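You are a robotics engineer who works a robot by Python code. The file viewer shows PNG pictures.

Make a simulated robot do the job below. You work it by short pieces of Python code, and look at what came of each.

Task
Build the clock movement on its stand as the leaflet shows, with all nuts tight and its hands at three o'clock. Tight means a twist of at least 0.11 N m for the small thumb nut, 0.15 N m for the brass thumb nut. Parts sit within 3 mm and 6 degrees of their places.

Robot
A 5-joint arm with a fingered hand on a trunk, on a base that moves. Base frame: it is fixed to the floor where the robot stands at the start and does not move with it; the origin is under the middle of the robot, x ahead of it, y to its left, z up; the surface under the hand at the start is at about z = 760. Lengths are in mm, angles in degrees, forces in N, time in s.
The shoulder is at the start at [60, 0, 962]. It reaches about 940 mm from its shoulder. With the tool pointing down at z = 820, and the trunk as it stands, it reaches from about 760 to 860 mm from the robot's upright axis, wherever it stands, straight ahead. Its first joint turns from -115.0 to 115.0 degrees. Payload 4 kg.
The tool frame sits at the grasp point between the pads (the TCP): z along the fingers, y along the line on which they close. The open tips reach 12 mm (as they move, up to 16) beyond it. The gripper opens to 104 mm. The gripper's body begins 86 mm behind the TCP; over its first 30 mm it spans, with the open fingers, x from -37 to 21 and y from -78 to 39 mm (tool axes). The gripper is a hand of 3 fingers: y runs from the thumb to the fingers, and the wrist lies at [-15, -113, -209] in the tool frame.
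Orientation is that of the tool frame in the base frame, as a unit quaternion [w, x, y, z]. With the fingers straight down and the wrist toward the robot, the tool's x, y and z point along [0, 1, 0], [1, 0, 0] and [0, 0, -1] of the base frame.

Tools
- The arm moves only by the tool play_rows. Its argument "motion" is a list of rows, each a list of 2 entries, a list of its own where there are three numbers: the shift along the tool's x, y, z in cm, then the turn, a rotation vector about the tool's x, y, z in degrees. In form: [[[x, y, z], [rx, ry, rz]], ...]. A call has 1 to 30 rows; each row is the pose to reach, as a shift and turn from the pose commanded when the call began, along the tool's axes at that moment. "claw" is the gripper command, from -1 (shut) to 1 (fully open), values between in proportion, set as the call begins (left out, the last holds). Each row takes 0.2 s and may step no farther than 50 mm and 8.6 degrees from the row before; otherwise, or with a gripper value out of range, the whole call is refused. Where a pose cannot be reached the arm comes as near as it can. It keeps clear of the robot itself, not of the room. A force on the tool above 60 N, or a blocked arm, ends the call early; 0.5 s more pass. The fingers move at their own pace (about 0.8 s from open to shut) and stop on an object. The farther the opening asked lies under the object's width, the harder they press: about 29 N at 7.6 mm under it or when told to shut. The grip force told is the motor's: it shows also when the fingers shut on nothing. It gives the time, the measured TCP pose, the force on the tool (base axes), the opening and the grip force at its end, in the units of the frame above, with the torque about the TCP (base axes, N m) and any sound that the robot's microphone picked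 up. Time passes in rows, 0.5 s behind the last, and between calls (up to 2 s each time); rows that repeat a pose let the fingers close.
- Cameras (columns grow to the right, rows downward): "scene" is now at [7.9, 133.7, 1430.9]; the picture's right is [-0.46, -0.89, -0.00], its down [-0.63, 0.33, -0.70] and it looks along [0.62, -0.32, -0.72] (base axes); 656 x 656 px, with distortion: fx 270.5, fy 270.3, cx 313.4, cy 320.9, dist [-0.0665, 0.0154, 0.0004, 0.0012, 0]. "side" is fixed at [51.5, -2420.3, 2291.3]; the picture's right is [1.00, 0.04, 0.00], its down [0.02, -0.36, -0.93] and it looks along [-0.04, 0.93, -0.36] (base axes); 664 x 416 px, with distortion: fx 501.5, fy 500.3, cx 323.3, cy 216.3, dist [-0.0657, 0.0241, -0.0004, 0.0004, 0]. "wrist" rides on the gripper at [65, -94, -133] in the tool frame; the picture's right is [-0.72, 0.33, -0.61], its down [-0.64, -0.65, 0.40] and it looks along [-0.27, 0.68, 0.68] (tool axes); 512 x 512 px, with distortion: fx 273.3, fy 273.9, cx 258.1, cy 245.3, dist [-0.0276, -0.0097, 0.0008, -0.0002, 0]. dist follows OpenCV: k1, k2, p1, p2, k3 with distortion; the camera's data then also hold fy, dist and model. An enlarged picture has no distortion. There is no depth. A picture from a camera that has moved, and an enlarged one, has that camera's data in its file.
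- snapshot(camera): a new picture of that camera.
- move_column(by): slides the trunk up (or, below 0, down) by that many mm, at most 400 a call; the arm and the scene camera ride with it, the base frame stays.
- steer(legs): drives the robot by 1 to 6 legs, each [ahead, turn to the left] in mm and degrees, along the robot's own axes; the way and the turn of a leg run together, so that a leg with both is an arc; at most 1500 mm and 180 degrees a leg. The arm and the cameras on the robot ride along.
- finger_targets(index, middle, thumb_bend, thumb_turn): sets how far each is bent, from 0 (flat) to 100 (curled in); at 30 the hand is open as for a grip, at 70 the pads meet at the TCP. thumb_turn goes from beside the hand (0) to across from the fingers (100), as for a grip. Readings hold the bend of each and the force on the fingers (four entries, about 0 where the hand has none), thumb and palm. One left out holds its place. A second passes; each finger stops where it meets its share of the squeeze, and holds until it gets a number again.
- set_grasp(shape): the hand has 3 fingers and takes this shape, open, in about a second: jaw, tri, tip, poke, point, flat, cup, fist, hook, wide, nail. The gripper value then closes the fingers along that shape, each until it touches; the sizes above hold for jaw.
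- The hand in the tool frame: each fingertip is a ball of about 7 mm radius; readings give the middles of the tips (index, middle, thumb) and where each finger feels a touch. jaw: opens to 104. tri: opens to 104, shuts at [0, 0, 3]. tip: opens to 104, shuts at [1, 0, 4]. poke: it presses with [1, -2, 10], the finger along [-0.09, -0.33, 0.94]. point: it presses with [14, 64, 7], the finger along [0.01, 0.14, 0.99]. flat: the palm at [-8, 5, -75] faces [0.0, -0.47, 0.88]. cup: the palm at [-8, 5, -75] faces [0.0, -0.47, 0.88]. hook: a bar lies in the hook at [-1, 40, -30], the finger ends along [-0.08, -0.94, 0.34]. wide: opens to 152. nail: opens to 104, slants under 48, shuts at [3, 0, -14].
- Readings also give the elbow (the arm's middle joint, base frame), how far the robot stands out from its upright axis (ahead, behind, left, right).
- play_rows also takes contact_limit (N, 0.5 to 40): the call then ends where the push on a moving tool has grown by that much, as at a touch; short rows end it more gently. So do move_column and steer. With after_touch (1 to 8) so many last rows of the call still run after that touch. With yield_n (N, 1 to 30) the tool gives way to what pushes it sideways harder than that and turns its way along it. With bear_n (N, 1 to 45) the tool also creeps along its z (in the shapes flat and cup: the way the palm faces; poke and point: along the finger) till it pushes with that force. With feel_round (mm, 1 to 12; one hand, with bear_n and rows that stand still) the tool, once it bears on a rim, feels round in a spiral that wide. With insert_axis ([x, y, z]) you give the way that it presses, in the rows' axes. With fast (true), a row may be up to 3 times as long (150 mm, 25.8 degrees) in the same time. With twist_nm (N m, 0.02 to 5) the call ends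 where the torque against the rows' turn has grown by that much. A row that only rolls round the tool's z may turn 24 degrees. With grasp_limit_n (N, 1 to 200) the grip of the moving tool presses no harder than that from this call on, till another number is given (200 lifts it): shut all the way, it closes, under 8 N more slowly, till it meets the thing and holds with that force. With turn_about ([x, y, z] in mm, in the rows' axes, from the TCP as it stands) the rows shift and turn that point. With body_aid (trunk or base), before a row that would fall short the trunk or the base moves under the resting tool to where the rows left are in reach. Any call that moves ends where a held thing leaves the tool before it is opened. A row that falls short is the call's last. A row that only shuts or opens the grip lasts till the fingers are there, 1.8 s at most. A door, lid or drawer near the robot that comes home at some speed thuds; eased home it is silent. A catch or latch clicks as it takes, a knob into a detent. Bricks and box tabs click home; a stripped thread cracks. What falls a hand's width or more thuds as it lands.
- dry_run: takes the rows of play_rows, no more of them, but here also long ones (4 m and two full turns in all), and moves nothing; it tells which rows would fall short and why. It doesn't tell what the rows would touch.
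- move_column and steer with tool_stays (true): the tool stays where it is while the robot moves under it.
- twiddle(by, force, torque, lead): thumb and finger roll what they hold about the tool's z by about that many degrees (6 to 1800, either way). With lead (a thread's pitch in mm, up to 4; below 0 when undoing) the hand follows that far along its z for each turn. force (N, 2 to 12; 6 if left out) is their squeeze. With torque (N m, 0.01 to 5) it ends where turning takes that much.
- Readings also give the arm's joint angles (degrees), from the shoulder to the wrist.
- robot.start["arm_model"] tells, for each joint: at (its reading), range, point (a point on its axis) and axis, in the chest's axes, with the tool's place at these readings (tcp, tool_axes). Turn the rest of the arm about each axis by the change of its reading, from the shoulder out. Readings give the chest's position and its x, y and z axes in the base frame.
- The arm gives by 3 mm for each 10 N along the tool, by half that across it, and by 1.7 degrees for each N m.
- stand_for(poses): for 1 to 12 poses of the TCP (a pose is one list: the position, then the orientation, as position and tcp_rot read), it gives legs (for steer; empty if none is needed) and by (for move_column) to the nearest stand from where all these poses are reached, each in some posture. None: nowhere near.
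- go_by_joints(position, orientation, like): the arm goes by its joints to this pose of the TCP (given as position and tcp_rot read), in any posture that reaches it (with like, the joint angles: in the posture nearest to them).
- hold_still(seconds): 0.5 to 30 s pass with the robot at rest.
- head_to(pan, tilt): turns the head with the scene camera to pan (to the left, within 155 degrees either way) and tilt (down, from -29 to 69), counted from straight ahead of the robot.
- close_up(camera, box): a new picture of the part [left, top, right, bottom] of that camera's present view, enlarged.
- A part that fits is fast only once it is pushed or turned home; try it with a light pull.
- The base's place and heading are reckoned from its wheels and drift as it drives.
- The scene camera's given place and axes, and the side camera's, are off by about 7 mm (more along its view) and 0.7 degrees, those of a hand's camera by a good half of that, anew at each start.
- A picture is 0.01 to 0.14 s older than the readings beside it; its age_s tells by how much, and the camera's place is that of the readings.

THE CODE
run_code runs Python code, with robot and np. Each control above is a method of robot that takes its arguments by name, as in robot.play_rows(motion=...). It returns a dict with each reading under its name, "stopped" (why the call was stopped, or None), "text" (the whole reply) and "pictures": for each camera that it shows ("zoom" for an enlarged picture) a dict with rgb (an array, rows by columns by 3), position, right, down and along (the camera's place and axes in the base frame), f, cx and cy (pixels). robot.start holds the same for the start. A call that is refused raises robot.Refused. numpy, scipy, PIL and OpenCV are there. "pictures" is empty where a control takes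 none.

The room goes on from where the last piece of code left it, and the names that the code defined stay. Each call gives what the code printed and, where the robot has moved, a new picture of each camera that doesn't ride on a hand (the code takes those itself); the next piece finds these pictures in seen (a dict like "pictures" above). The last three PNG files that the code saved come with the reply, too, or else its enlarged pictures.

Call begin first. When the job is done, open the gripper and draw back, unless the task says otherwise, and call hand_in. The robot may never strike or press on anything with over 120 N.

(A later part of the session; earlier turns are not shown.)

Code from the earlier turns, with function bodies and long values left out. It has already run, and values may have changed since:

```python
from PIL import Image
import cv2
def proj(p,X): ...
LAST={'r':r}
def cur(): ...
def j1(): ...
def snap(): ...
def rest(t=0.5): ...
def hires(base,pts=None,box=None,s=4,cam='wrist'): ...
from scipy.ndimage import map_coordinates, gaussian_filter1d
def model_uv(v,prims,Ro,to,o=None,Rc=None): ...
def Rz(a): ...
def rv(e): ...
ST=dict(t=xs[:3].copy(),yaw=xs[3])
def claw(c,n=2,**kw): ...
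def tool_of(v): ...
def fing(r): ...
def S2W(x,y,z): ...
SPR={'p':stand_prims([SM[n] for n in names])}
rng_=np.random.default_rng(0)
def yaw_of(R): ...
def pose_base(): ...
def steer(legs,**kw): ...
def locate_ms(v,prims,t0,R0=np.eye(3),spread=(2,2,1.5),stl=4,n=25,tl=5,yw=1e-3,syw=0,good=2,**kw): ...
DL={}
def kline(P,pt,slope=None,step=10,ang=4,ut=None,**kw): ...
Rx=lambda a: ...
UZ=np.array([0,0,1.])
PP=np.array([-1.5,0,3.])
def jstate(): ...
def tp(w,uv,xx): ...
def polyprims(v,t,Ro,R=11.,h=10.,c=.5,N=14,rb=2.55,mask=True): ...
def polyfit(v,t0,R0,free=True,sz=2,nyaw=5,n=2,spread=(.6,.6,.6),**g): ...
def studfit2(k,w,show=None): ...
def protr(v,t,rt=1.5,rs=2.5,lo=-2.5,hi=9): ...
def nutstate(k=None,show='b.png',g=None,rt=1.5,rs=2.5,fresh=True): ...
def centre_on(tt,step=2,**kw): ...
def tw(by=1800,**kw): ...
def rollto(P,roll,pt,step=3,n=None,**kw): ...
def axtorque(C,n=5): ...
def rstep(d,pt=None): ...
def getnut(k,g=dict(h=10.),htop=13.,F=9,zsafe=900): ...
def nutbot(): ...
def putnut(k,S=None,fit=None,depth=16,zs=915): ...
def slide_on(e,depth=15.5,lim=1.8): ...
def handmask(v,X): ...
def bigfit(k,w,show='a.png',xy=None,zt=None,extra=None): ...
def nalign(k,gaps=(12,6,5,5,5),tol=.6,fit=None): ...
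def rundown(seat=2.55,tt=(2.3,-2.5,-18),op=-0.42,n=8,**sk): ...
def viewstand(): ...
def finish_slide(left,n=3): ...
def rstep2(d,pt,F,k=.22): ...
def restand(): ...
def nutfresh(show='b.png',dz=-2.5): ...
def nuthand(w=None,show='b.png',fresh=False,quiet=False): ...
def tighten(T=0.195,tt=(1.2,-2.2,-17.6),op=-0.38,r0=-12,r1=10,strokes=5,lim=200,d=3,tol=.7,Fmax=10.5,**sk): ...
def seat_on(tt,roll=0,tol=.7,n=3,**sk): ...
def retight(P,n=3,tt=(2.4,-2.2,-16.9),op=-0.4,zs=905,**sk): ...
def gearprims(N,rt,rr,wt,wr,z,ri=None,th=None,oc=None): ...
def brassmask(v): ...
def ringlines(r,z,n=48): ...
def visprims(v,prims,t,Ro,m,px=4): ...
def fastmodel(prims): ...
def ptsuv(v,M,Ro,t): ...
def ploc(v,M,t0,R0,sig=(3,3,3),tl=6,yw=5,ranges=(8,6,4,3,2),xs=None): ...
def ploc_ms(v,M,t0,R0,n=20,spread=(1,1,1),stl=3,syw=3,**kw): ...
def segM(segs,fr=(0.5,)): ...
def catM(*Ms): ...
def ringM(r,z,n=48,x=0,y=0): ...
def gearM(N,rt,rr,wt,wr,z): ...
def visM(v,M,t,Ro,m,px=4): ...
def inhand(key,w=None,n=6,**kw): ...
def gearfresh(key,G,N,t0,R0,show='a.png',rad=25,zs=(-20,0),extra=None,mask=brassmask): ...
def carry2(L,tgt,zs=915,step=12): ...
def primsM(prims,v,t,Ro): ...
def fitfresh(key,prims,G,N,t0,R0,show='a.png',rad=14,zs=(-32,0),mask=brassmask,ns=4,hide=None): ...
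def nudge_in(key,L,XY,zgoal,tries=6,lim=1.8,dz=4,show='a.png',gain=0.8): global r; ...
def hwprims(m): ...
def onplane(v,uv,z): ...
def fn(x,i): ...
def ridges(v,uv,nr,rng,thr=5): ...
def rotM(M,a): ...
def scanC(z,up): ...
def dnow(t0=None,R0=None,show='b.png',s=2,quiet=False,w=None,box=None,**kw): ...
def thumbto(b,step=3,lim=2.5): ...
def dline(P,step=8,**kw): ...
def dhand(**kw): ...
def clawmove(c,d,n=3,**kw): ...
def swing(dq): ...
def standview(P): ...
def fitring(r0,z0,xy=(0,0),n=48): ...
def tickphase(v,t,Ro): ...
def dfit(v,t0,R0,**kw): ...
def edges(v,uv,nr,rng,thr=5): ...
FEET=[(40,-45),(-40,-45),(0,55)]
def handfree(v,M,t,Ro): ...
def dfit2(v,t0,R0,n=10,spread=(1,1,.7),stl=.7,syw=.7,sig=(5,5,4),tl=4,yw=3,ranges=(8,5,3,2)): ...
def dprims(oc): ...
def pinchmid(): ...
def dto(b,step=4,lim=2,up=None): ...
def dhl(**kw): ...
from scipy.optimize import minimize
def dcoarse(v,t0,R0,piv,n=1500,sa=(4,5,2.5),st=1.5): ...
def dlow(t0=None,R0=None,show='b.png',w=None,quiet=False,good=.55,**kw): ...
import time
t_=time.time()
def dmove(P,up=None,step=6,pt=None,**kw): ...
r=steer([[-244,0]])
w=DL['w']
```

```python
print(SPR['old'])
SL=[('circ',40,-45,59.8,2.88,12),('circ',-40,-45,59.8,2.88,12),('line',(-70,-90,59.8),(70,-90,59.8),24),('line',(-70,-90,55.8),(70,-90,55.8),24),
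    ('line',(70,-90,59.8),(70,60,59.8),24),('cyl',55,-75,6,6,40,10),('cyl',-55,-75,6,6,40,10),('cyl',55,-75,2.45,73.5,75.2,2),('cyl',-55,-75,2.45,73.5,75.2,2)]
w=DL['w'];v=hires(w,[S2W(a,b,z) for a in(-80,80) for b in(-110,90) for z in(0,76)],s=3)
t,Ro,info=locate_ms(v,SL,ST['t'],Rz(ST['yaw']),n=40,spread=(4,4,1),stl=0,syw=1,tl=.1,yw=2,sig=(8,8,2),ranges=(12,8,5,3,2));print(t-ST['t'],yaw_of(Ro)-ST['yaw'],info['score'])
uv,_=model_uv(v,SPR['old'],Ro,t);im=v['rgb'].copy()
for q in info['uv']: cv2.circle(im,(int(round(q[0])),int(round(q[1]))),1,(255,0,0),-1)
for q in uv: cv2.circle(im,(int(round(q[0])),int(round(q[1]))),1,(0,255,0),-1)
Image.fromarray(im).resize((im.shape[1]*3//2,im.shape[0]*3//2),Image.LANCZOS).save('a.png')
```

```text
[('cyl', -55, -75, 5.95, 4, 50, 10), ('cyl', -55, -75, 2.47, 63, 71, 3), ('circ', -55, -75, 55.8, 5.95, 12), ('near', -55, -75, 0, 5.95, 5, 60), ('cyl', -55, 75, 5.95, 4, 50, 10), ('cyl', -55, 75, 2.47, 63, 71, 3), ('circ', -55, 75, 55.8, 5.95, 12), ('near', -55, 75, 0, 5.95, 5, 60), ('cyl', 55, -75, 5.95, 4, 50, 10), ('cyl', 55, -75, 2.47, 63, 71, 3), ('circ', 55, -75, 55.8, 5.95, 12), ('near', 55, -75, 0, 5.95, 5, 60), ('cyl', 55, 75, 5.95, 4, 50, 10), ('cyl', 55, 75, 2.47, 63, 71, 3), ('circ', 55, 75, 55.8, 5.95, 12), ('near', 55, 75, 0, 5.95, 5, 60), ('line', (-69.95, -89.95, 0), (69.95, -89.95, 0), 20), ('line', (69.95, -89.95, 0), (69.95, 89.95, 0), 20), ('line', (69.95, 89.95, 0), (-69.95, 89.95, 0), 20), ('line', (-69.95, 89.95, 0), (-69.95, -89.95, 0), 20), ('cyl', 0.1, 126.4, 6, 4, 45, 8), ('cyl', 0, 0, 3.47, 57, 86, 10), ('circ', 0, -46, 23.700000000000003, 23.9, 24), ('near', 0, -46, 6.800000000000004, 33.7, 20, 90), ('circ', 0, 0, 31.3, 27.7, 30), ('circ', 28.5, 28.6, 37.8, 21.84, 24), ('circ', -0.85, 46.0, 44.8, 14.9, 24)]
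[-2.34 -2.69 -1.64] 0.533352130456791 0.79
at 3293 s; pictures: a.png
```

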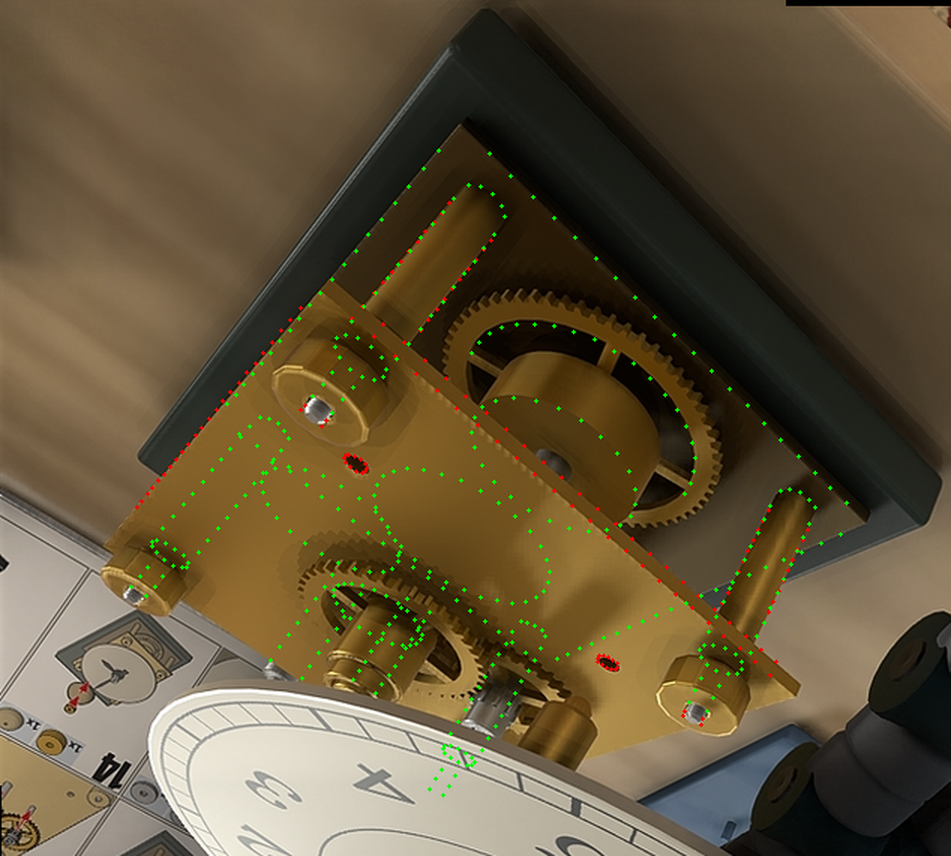

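```python
ST.update(t=t,yaw=yaw_of(Ro))
SL2=SL+[('line',(-69.95,-89.95,0),(69.95,-89.95,0),20),('line',(69.95,-89.95,0),(69.95,-40,0),8)]
def slow(w,show='a.png',n=8):
    v=hires(w,[S2W(a,b,z) for a in(-75,75) for b in(-95,20) for z in(0,76)],s=3)
    t,Ro,info=locate_ms(v,SL2,ST['t'],Rz(ST['yaw']),n=n,spread=(1,1,.7),stl=0,syw=.3,tl=.12,yw=.6,sig=(3,3,2),ranges=(8,5,3,2))
    if show:
        im=v['rgb'].copy()
        for q in info['uv']: cv2.circle(im,(int(round(q[0])),int(round(q[1]))),1,(255,0,0),-1)
        Image.fromarray(im).save(show)
    return t,Ro,info
DS={}
def both2(show='a.png',shd=None,hand=True):
    w=snap();p,R=tool_of(w)
    ok=dlow(p+R@DL['tt'],R@DL['Rt'],w=w,show=shd,quiet=True) if hand else dlow(w=w,show=shd,quiet=True)
    ts,Rs,info=slow(w,show);c=Rs.T@(DL['t']-ts);Q=Rs.T@DL['R']
    pins=np.array([c+Q@[f_[0],f_[1],-25.6]-[f_[0],f_[1],59.8] for f_ in FEET]);T=np.array(LAST['r']['fingertips'])
    # least clearance of the fingers' knuckles from the plate's front edge
    cl=1e9
    for i in (0,1):
        for s_ in np.linspace(0,1,6):
            k_=Rs.T@(p+R@(T[i]+np.array([0,11,-9.5])*(1-s_)+np.array([0,24,-31])*s_)-ts);cl=min(cl,np.hypot(max(0,-90-k_[1]),k_[2]-59.8)-8.7)
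    n_=R.T@DL['R'][:,2];DS.update(c=c,Q=Q,pins=pins,Rs=Rs,ts=ts,cl=cl,ok=ok,dyaw=np.degrees(np.arctan2(Q[1,0]-Q[0,1],Q[0,0]+Q[1,1])))
    print('ok' if ok else 'BADDIAL','c',c.round(1),'dyaw %.1f'%DS['dyaw'],'lean',np.degrees(np.arcsin(Q[:2,2])).round(1),'pins R,L,far',pins.round(1).tolist(),'clear %.1f'%cl,'| up %.1f droop %.1f r0 %.1f'%(-jstate()[1],np.degrees(np.arcsin(n_[2])),-DL['B'][:2,1].mean()),'st',(ts-ST['t']).round(1),info['score'])
    return ok
r=dmove(S2W(0,0,160),step=7);fing(r);both2(shd='b.png')
```

```text
w 0.3 gf 29.0 ff [20.9, 8.1, 0.0, 0.0, 27.8, 0.0] tips [[6.3, 3.6, 3.3], [-11.2, 4.8, 3.9], [-0.5, -6.5, 1.4]] F [-0.4, -0.2, -1.0] M [-0.03, -0.14, -0.04] [('touch', [[4.9, 0.5, 5.2], [-12.3, 1.4, 3.9], [-0.1, -2.9, 0.7]])]
ok c [  0.9  -1.1 159.1] dyaw -1.1 lean [3.6 0.1] pins R,L,far [[-1.6, -1.9, 71.4], [-1.4, -0.4, 76.5], [0.3, -1.1, 73.6]] clear 55.7 | up 10.1 droop 10.1 r0 72.0 st [ 0.7  3.2 -0.1] 0.45
at 3298 s; pictures: scene, side, b.png, a.png
```

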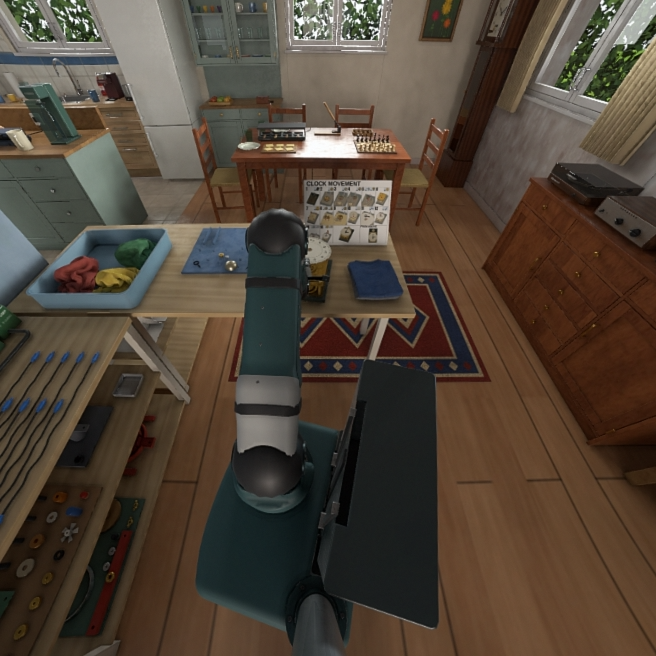

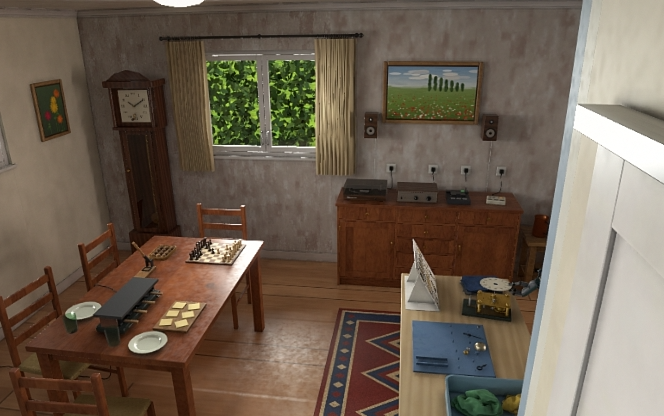

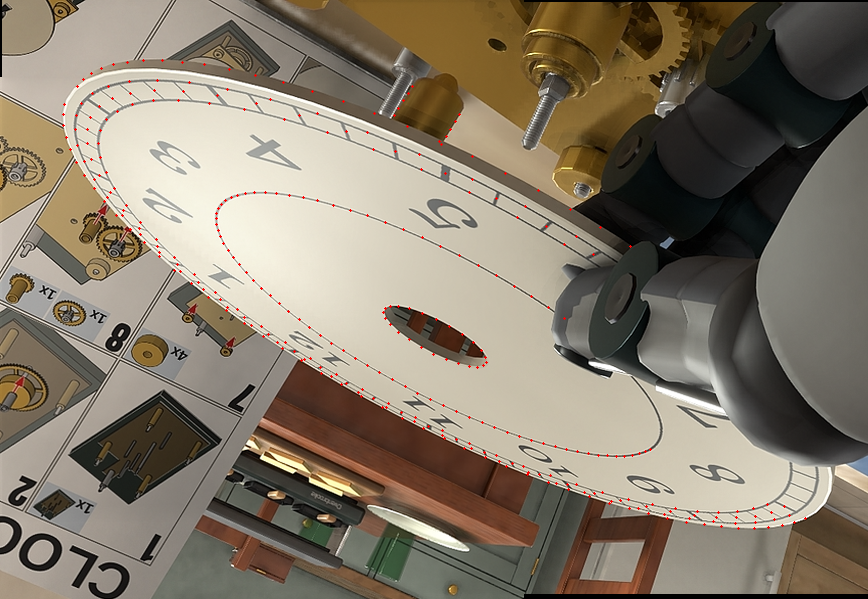

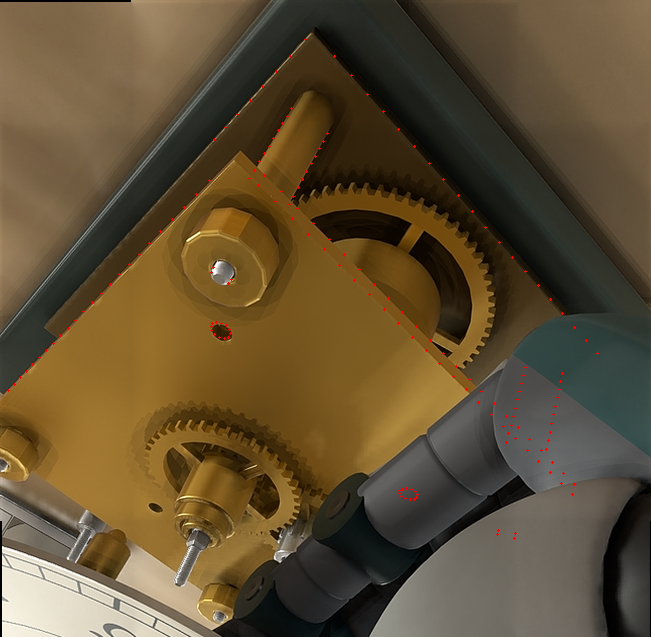

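```python
SL2=[('circ',40,-45,59.8,2.88,14),('line',(-10,-90,59.8),(70,-90,59.8),14),('line',(-10,-90,55.8),(70,-90,55.8),18),('line',(70,-90,59.8),(70,40,59.8),24),('cyl',55,-75,5.95,6,36,10),('cyl',55,-75,2.45,73.5,75.2,2),
     ('line',(-30,-89.95,0),(69.95,-89.95,0),18),('line',(69.95,-89.95,0),(69.95,20,0),14)]
SLfar=[('circ',0,55,59.8,2.88,10),('cyl',0.5,0.5,1.95,97,107,6),('cyl',55,75,2.45,73.5,75.2,2)];SLn=list(SL2);SL2=SLn+SLfar
def slow(w,show='a.png',n=8):
    v=hires(w,[S2W(a,b,z) for a in(-30,75) for b in(-95,80) for z in(0,76)]+[S2W(0,0,112)],s=3)
    t,Ro,info=locate_ms(v,SL2,ST['t'],Rz(ST['yaw']),n=n,spread=(1,1,.7),stl=0,syw=.3,tl=.12,yw=.6,sig=(3,3,2),ranges=(8,5,3,2))
    if show:
        im=cv2.resize(v['rgb'],None,fx=1.5,fy=1.5,interpolation=cv2.INTER_CUBIC)
        for q in info['uv']: cv2.circle(im,(int(round(q[0]*1.5+.25)),int(round(q[1]*1.5+.25))),1,(255,0,0),-1)
        Image.fromarray(im).save(show)
    return t,Ro,info
r=dmove(S2W(0,3,160),up=2,step=4);both2();ST.update(t=DS['ts'],yaw=yaw_of(DS['Rs']));both2();print(ST)
```

```text
ok c [ -3.4   4.7 160.6] dyaw -1.1 lean [2.5 8. ] pins R,L,far [[-5.3, 0.7, 80.2], [-5.3, 2.5, 83.5], [-3.7, 0.6, 67.8]] clear 71.0 | up 2.1 droop 9.8 r0 72.1 st [ 1.7  2.9 -0.4] 0.79
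ok c [ -3.5   4.7 160.6] dyaw -1.1 lean [2.5 8. ] pins R,L,far [[-5.4, 0.7, 80.1], [-5.3, 2.5, 83.4], [-3.7, 0.6, 67.7]] clear 71.0 | up 2.1 droop 9.8 r0 72.1 st [ 0.  -0.   0.1] 0.79
{'t': array([953.61,  34.46, 784.26]), 'yaw': 81.61366812006301}
at 3299 s; pictures: scene, side, a.png
```

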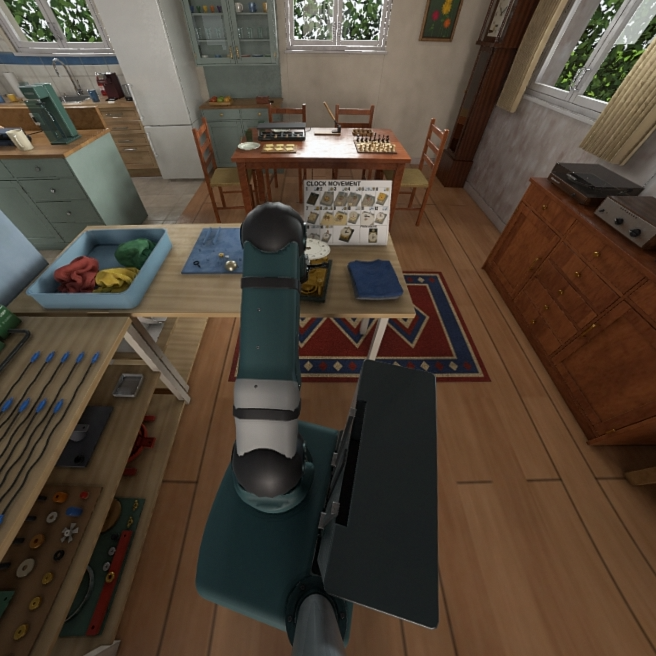

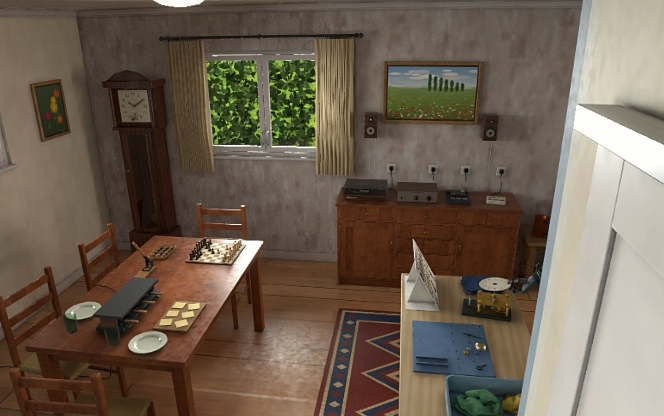

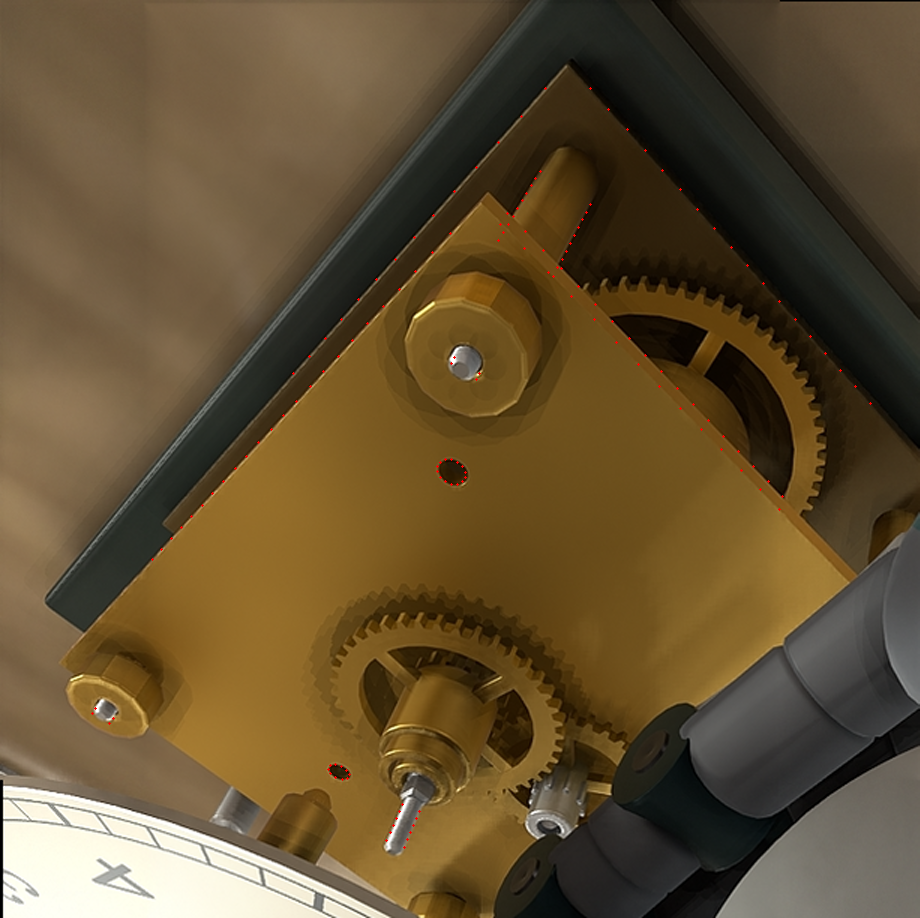

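```python
r=steer([[-18,0]]);fing(r)
FP=[0,55,-25.6]
r=dmove(S2W(0,55,59.8+62),pt=FP,step=4);both2();ST.update(t=DS['ts'],yaw=yaw_of(DS['Rs']))
def dshift(d,up=None,step=2,pt=FP,**kw):
    p,R=cur();return dmove(p+R@(DL['tt']+DL['Rt']@np.array(pt,float))+DS['Rs']@np.array(d,float),up=up,pt=pt,step=step,**kw)
e=DS['pins'][2];r=dshift([-e[0],-e[1],40-e[2]],step=4,contact_limit=4);both2();ST.update(t=DS['ts'],yaw=yaw_of(DS['Rs']))
e=DS['pins'][2];r=dshift([-e[0],-e[1],14-e[2]],step=2.5,contact_limit=2.5);SL2=SLn+SLfar[1:2];both2(shd='b.png')
```

```text
w 0.3 gf 29.1 ff [20.9, 8.2, 0.0, 0.0, 27.6, 0.0] tips [[6.3, 3.6, 3.3], [-11.2, 4.8, 3.9], [-0.5, -6.5, 1.4]] F [0.3, 0.3, -1.8] M [0.02, -0.1, 0.01] [('touch', [[4.1, -0.3, 5.2], [-11.6, 0.7, 3.3], [-0.1, -3.2, 1.4]])]
ok c [  2.9   5.6 157.4] dyaw -0.8 lean [2.4 8.1] pins R,L,far [[1.2, 1.7, 77.0], [1.3, 3.1, 80.2], [2.4, 1.4, 64.5]] clear 67.6 | up 2.1 droop 9.9 r0 72.1 st [-1.9 -1.7 -2.2] 0.47
ok c [ -0.5   3.5 127.9] dyaw -0.2 lean [2.  8.1] pins R,L,far [[-1.4, 0.1, 47.7], [-1.4, 0.5, 50.5], [-1.3, -0.7, 35.0]] clear 38.8 | up 2.0 droop 10.0 r0 72.1 st [2.2 0.2 3.7] 0.69
ok c [  0.5   2.8 108.7] dyaw -0.3 lean [1.8 7.9] pins R,L,far [[-0.4, -0.6, 28.5], [-0.4, -0.0, 31.0], [-0.2, -1.3, 16.0]] clear 20.1 | up 2.0 droop 9.8 r0 72.1 st [ 0.1  0.8 -1.6] 0.72
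at 3305 s; pictures: scene, side, b.png, a.png
```

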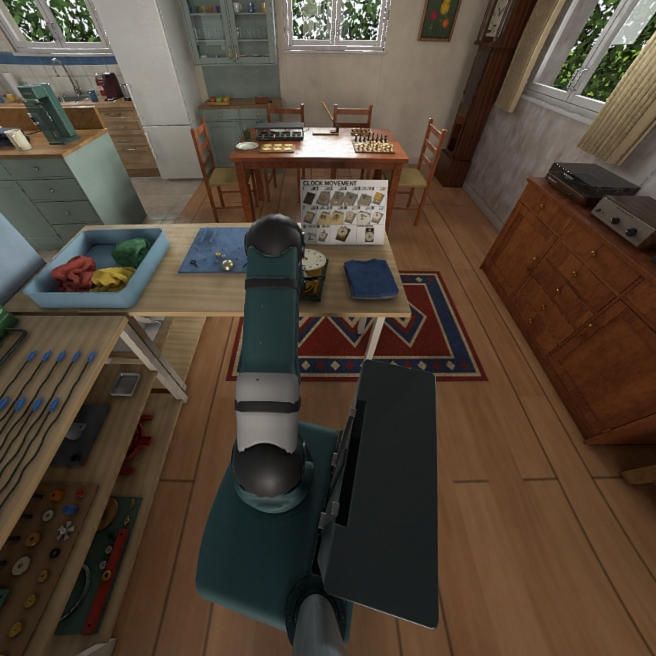

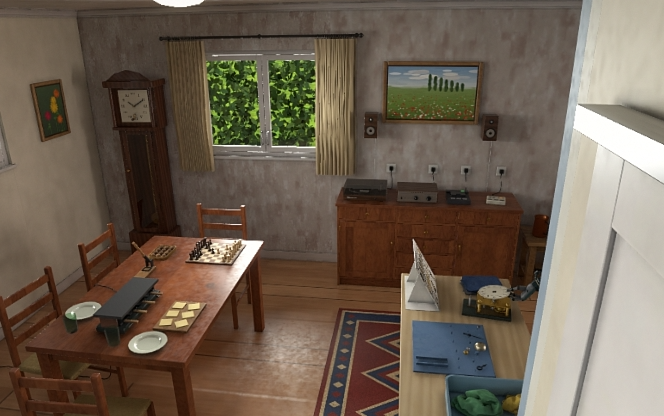

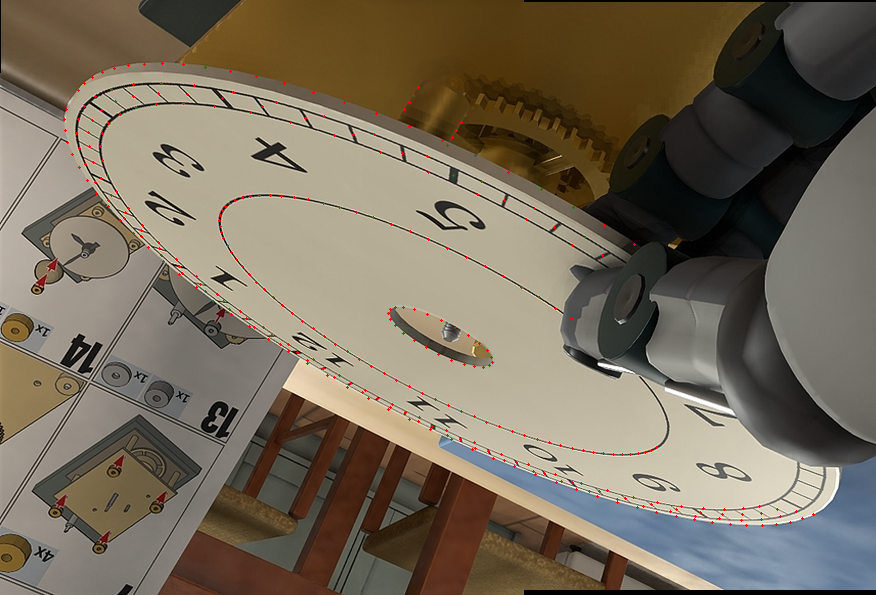

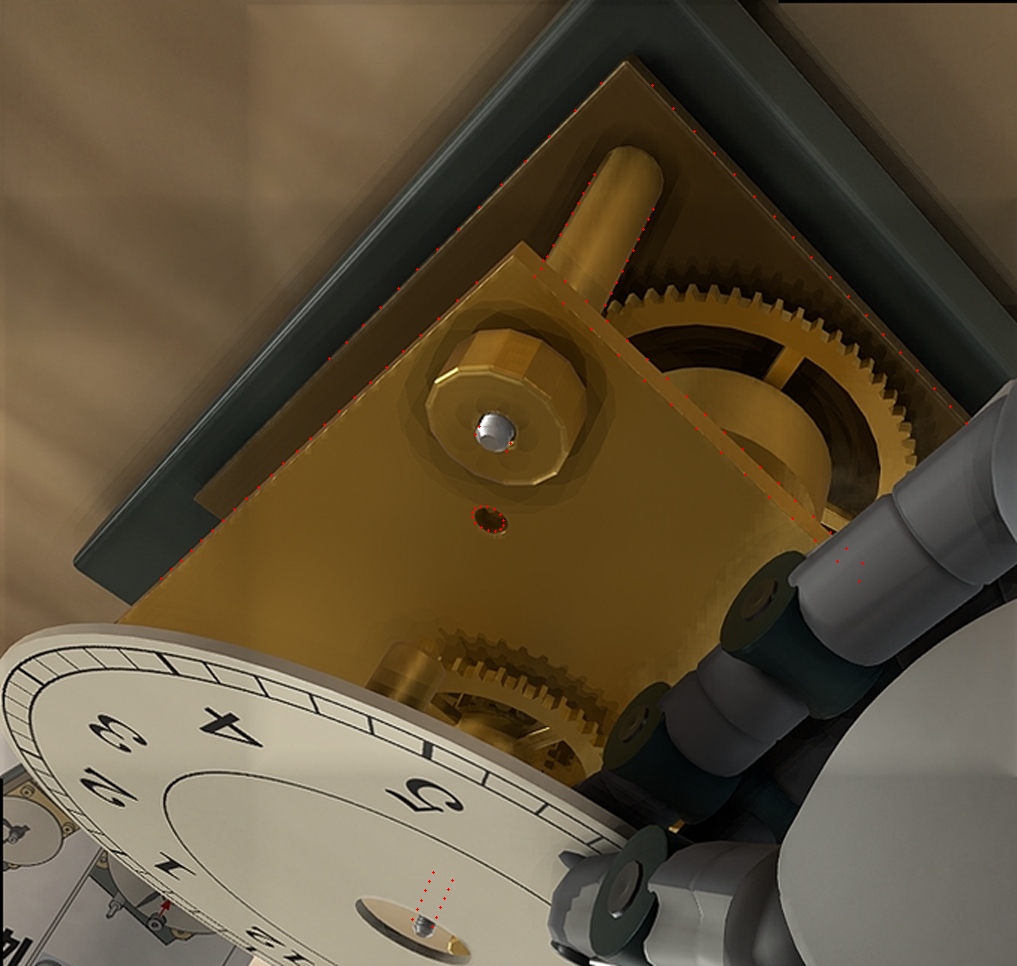

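```python
e=DS['pins'][2];r=dshift([-e[0],-e[1],4-e[2]],step=1.5,contact_limit=2);both2()
for k in range(4):
    e=DS['pins'][2]
    if np.hypot(*e[:2])<0.5: break
    r=dshift([-e[0]*.9,-e[1]*.9,(3.5-e[2])*.7],step=1,contact_limit=2.5);both2()
```

```text
ok c [ 0.5  4.6 95.6] dyaw -0.2 lean [1.7 8.3] pins R,L,far [[-0.4, 1.2, 15.8], [-0.3, 1.6, 18.1], [-0.2, 0.4, 2.5]] clear 7.7 | up 2.0 droop 10.1 r0 72.1 st [-0.  1. -1.] 0.67
at 3307 s; pictures: scene, side, a.png
```

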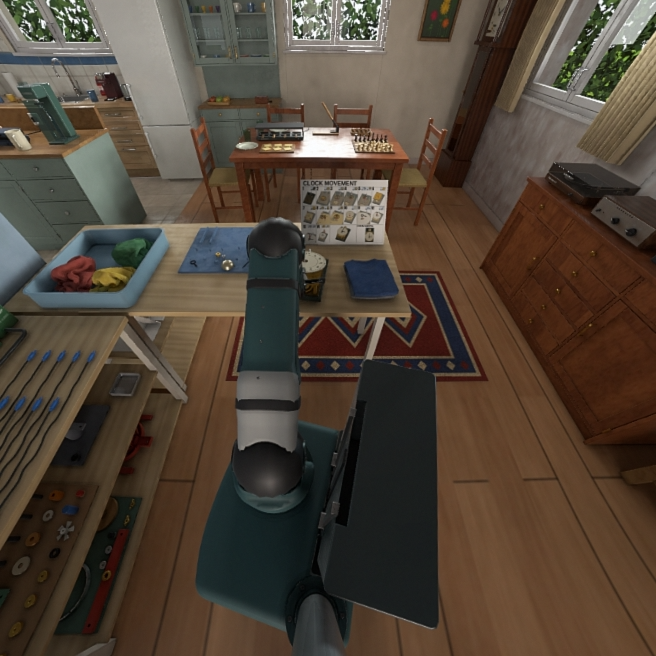

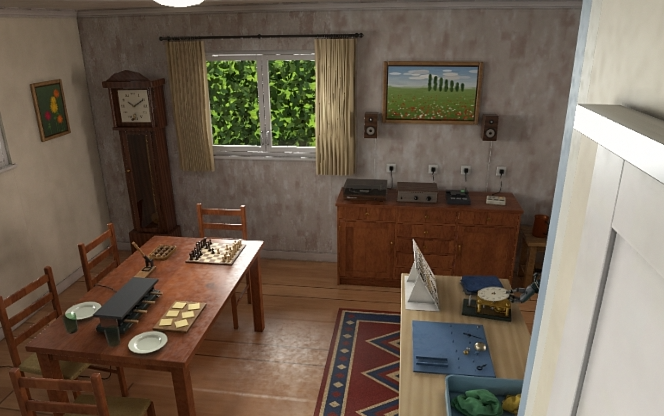

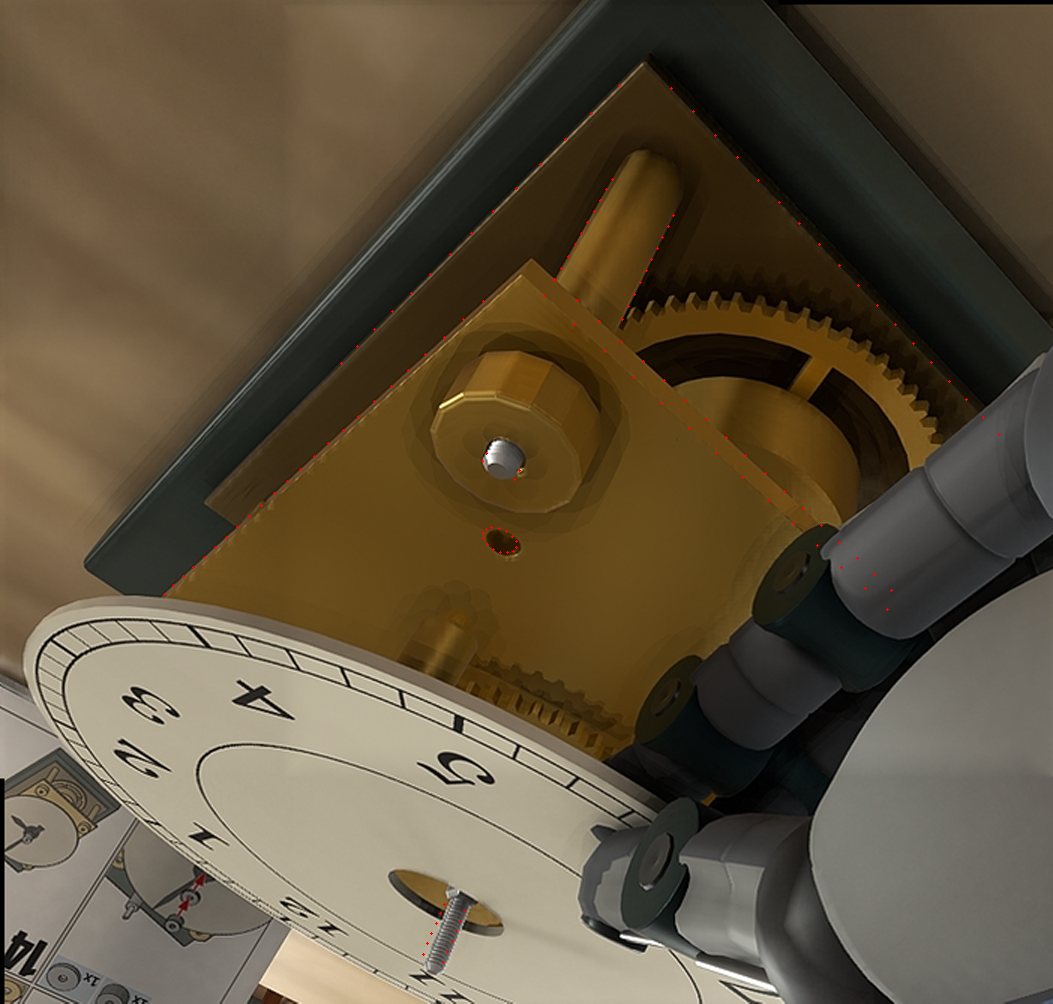

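```python
for k in range(4):
    e=DS['pins'][2];r=dshift([(-0.4-e[0])*.4,-e[1]*.4,-1.5],step=.7,contact_limit=2.5);r=rest(1);print(r['ft_force'],r['moment'],r.get('touch'),r.get('heard'));both2()
    if DS['pins'][2][2]<-2.8 or DS['cl']<1: break
```

```text
[-0.2, -0.4, -1.2] [0.03, -0.09, -0.04] [[5.1, 0.1, 5.7], [-11.8, 1.1, 3.8], [-0.2, -2.8, 1.8]] None
ok c [ 0.8  4.3 93.8] dyaw -0.5 lean [2.1 8.2] pins R,L,far [[-0.4, 0.7, 13.7], [-0.3, 1.6, 16.5], [0.2, 0.1, 0.8]] clear 6.1 | up 2.1 droop 10.2 r0 72.1 st [-0.8  1.1 -0.9] 0.72
[-0.4, -0.4, -1.0] [0.02, -0.11, -0.02] [[5.0, 0.1, 5.5], [-11.7, 0.8, 3.7], [0.2, -3.0, 2.3]] None
ok c [ 0.7  4.6 92. ] dyaw -0.4 lean [2.1 8.2] pins R,L,far [[-0.5, 1.0, 11.9], [-0.4, 1.8, 14.7], [0.0, 0.4, -1.0]] clear 4.5 | up 2.1 droop 10.1 r0 72.1 st [-1.3  0.5 -0.8] 0.73
[0.5, 0.1, -1.2] [-0.04, -0.08, 0.01] [[5.7, 0.4, 5.0], [-11.8, 1.3, 4.3], [0.0, -3.2, 2.1]] None
ok c [ 0.6  4.6 90.9] dyaw 0.2 lean [1.7 8.5] pins R,L,far [[0.1, 1.4, 11.2], [0.2, 1.3, 13.6], [-0.5, 0.3, -2.3]] clear 3.9 | up 1.9 droop 10.2 r0 72.1 st [-1.   1.1 -0.8] 0.66
[-0.1, 0.5, 0.3] [-0.05, -0.14, -0.01] [[5.5, -0.2, 3.7], [-12.6, 0.7, 4.8], [-0.3, -2.6, 2.2]] None
ok c [ 0.5  4.1 89.9] dyaw 0.1 lean [2.4 8.3] pins R,L,far [[-0.4, 0.8, 9.6], [-0.4, 1.0, 13.0], [-0.8, -0.2, -3.2]] clear 3.1 | up 2.1 droop 10.2 r0 72.1 st [-0.8  1.  -1. ] 0.65
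at 3315 s; pictures: scene, side, a.png
```

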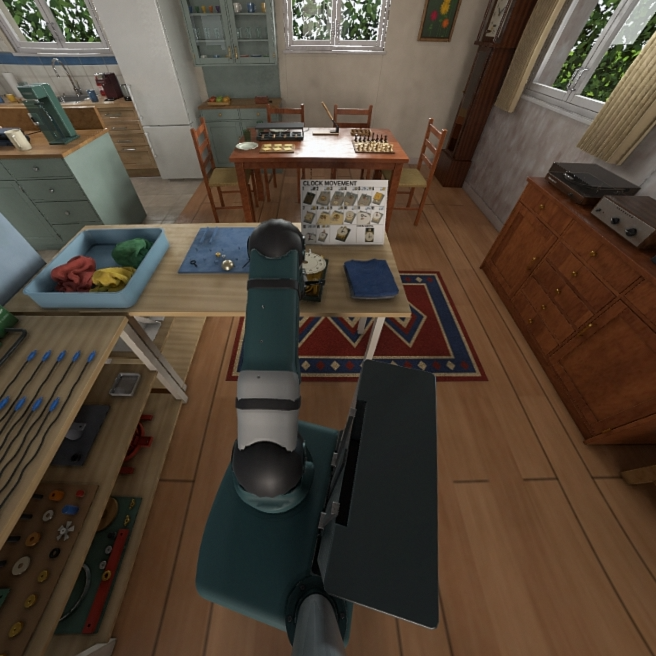

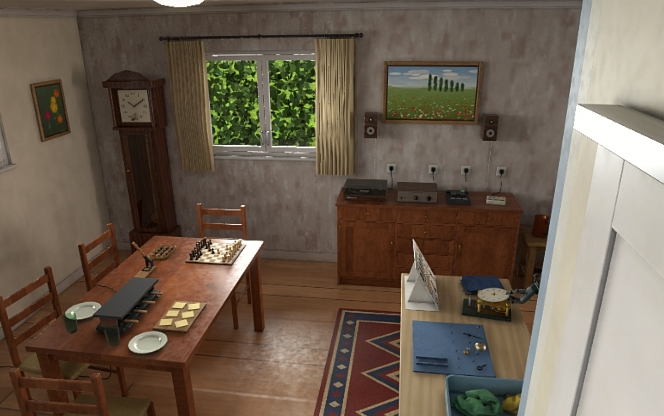

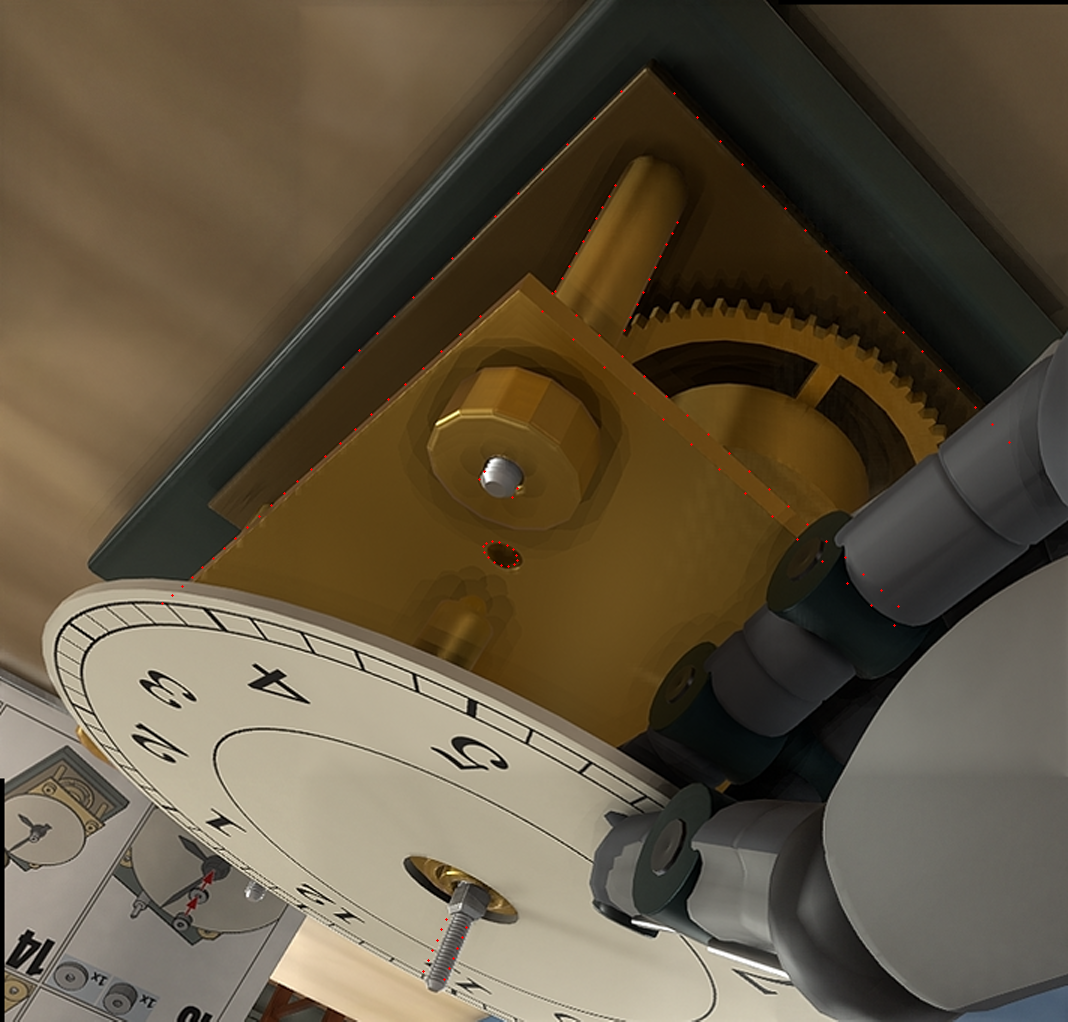

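```python
MT=np.array([-1,-1,2.6])
def Fst(t=1.5):
    r=rest(t);F=DS['Rs'].T@np.array(r['ft_force']);print('  F',F.round(1),'M',r['moment'],'ff',r['finger forces'],r.get('touch'),r.get('heard'));return F
F=Fst(2)
r=claw(-1,3,grasp_limit_n=7);F=Fst();both2()
def hinge(th,up,dxy=(0,0),step=1.,lim=4):
    m=(MT-DL['tt'])@DL['Rt'];now=DS['c']+DS['Q']@m
    Q=Rx(-th)@rv([0,np.degrees(np.arcsin(DS['Q'][0,2]))*.7,0]);tgt=np.array([-.5+dxy[0],55+dxy[1],59.8])+Q@(m-[0,55,-21.7])
    p,R=cur();d=tgt-now;print(' move',d.round(1));return kline(p+R@MT+DS['Rs']@d,MT,-up,step=step,ang=1.,ut=UZ,contact_limit=lim)
print(Rx(-8)@[0,0,1])
r=hinge(8,-3);F=Fst();both2(hand=False)
```

```text
F [ 0.6 -0.3  0.4] M [-0.02, -0.16, 0.0] ff [20.0, 9.5, 0.0, 0.0, 26.5, 0.0] [[5.3, -0.1, 5.2], [-12.2, -0.5, 4.0], [-0.1, -3.6, 2.3]] None
  F [ 0.6 -0.8  1.6] M [-0.09, -0.11, 0.03] ff [5.4, 4.4, 0.0, 0.1, 6.7, 0.0] [[5.5, -0.7, 5.1], [-9.9, 37.5, -19.9], [0.7, -2.8, 1.7]] None
ok c [ 0.2  4.4 89.9] dyaw 0.0 lean [1.2 8.5] pins R,L,far [[-0.2, 1.1, 10.6], [-0.2, 1.2, 12.3], [-0.4, 0.0, -3.4]] clear 1.6 | up 2.2 droop 10.6 r0 70.8 st [-0.4  1.  -0.5] 0.72
[0.   0.14 0.99]
 move [-0.6 -1.  -1.6]
  F [-0.3 -1.4 -0.5] M [-0.04, 0.01, 0.0] ff [5.6, 1.9, 0.0, 0.0, 7.0, 0.0] [[4.3, -1.0, 5.2], [-11.9, 0.9, 5.3], [0.8, -3.8, 2.1]] None
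ok c [-0.3  4.1 88.5] dyaw 0.9 lean [-1.8  7.2] pins R,L,far [[1.1, 2.0, 10.1], [1.2, 0.5, 7.8], [-0.3, 0.5, -3.6]] clear 2.5 | up -3.2 droop 4.1 r0 71.9 st [ 0.   1.4 -0.4] 0.7
at 3323 s; pictures: scene, side, a.png
```

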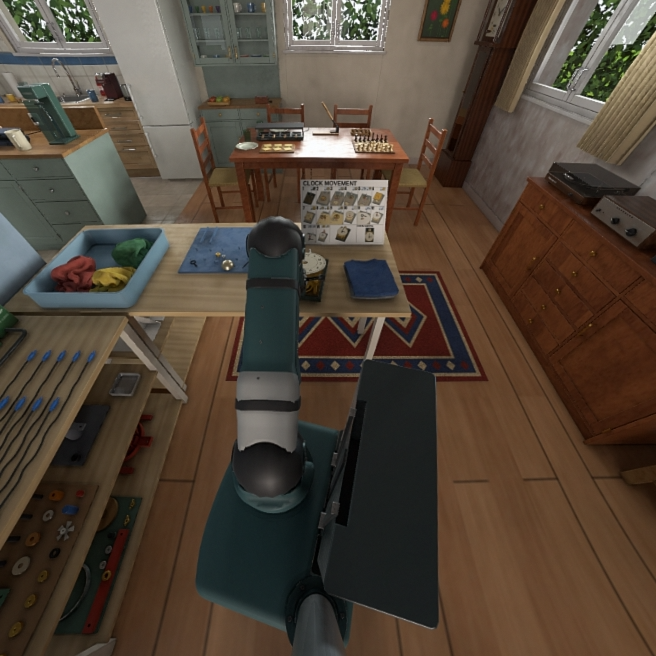

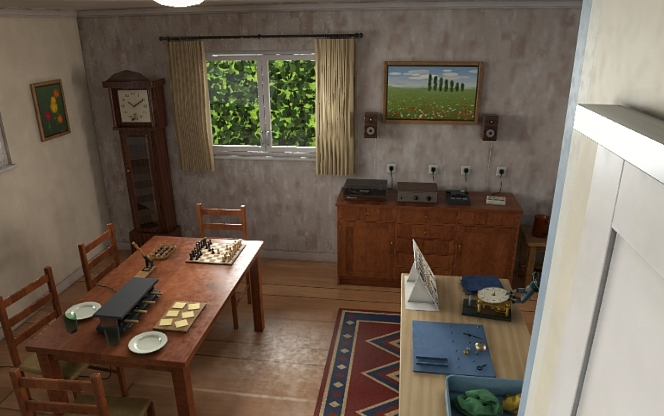

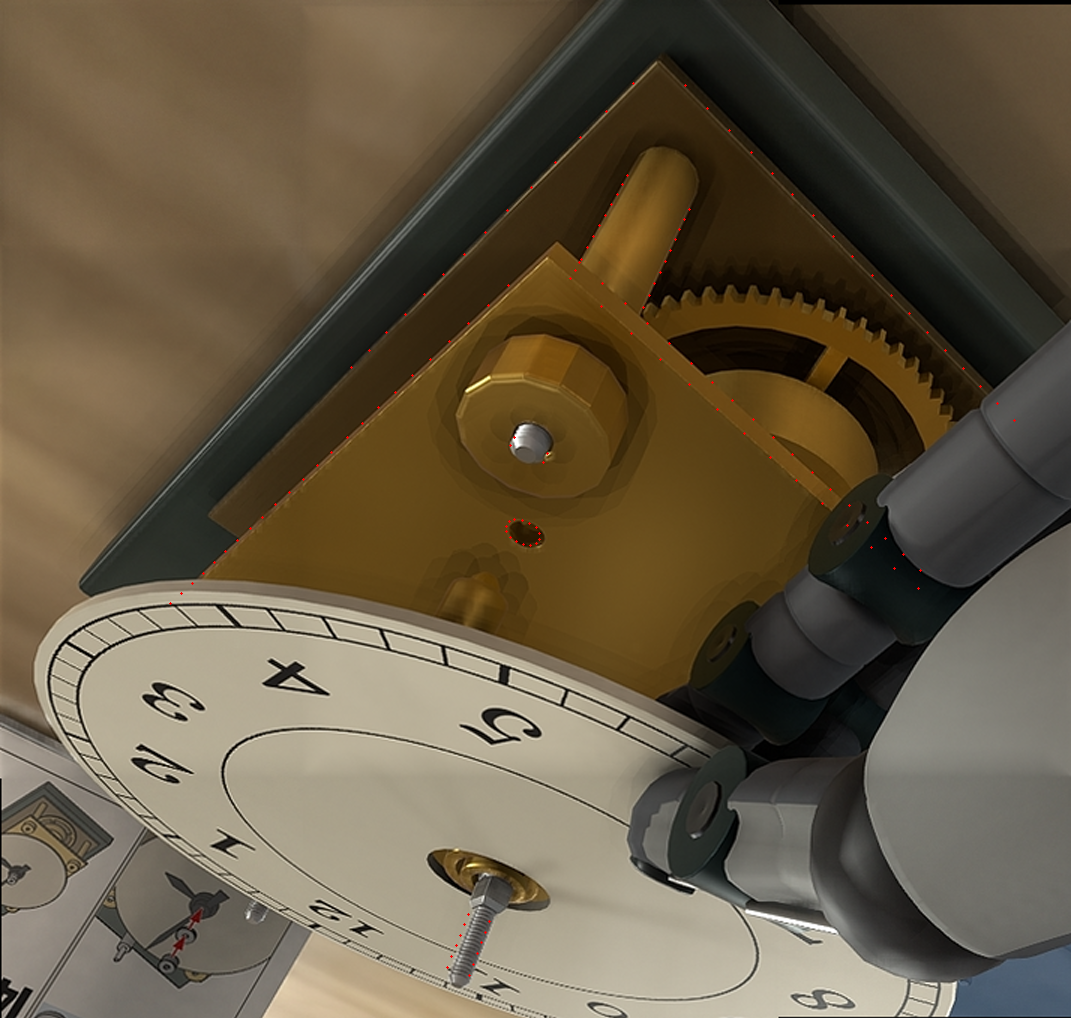

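```python
for th,up in [(6.5,-8),(5,-13),(3.6,-18)]:
    r=hinge(th,up);F=Fst(1);ok=both2(hand=False)
    if not ok or r['stopped'] or DS['pins'][2][2]>-2.5: break
```

```text
move [-1.8 -1.5 -1.8]
  F [-0.4 -0.5 -0.5] M [0.0, -0.04, 0.0] ff [5.1, 2.2, 0.0, 0.0, 6.6, 0.1] [[5.5, -0.2, 3.3], [-11.1, 0.9, 4.1], [0.7, -1.6, 3.8]] None
ok c [-1.3  3.2 87.5] dyaw 0.3 lean [-1.7  6.7] pins R,L,far [[-0.4, 0.8, 8.6], [-0.3, 0.3, 6.3], [-0.7, -0.1, -4.1]] clear 4.9 | up -7.9 droop -1.2 r0 73.2 st [-0.2  0.9  0.2] 0.71
 move [ 0.1 -1.3 -3.5]
  F [ 0.4  0.4 -0.9] M [0.02, 0.01, -0.02] ff [5.0, 2.0, 0.0, 0.0, 6.5, 0.0] [[4.9, -0.9, 3.7], [-12.3, 0.7, 4.1], [1.6, -2.3, 4.0]] None
ok c [-1.3  2.6 85.3] dyaw 0.1 lean [-1.1  4.8] pins R,L,far [[-0.8, 0.7, 4.5], [-0.8, 0.5, 3.0], [-0.9, 0.2, -4.6]] clear 5.5 | up -13.1 droop -8.5 r0 74.5 st [ 0.3  1.3 -0.5] 0.61
 move [ 0.5 -1.2 -2. ]
  F [-0.3  3.7 -0.7] M [0.03, 0.03, -0.01] ff [4.8, 2.8, 0.0, 0.0, 6.5, 0.1] [[5.4, -0.6, 2.0], [-10.2, 0.8, 2.3], [0.7, -3.6, 3.9]] None
ok c [-0.6  1.6 85.6] dyaw 0.6 lean [-1.  4.] pins R,L,far [[0.3, 0.3, 4.1], [0.4, -0.6, 2.8], [-0.7, -0.4, -3.6]] clear 6.9 | up -17.7 droop -13.7 r0 74.5 st [-0.9  0.4 -0.3] 0.62
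at 3330 s; pictures: scene, side, a.png
```

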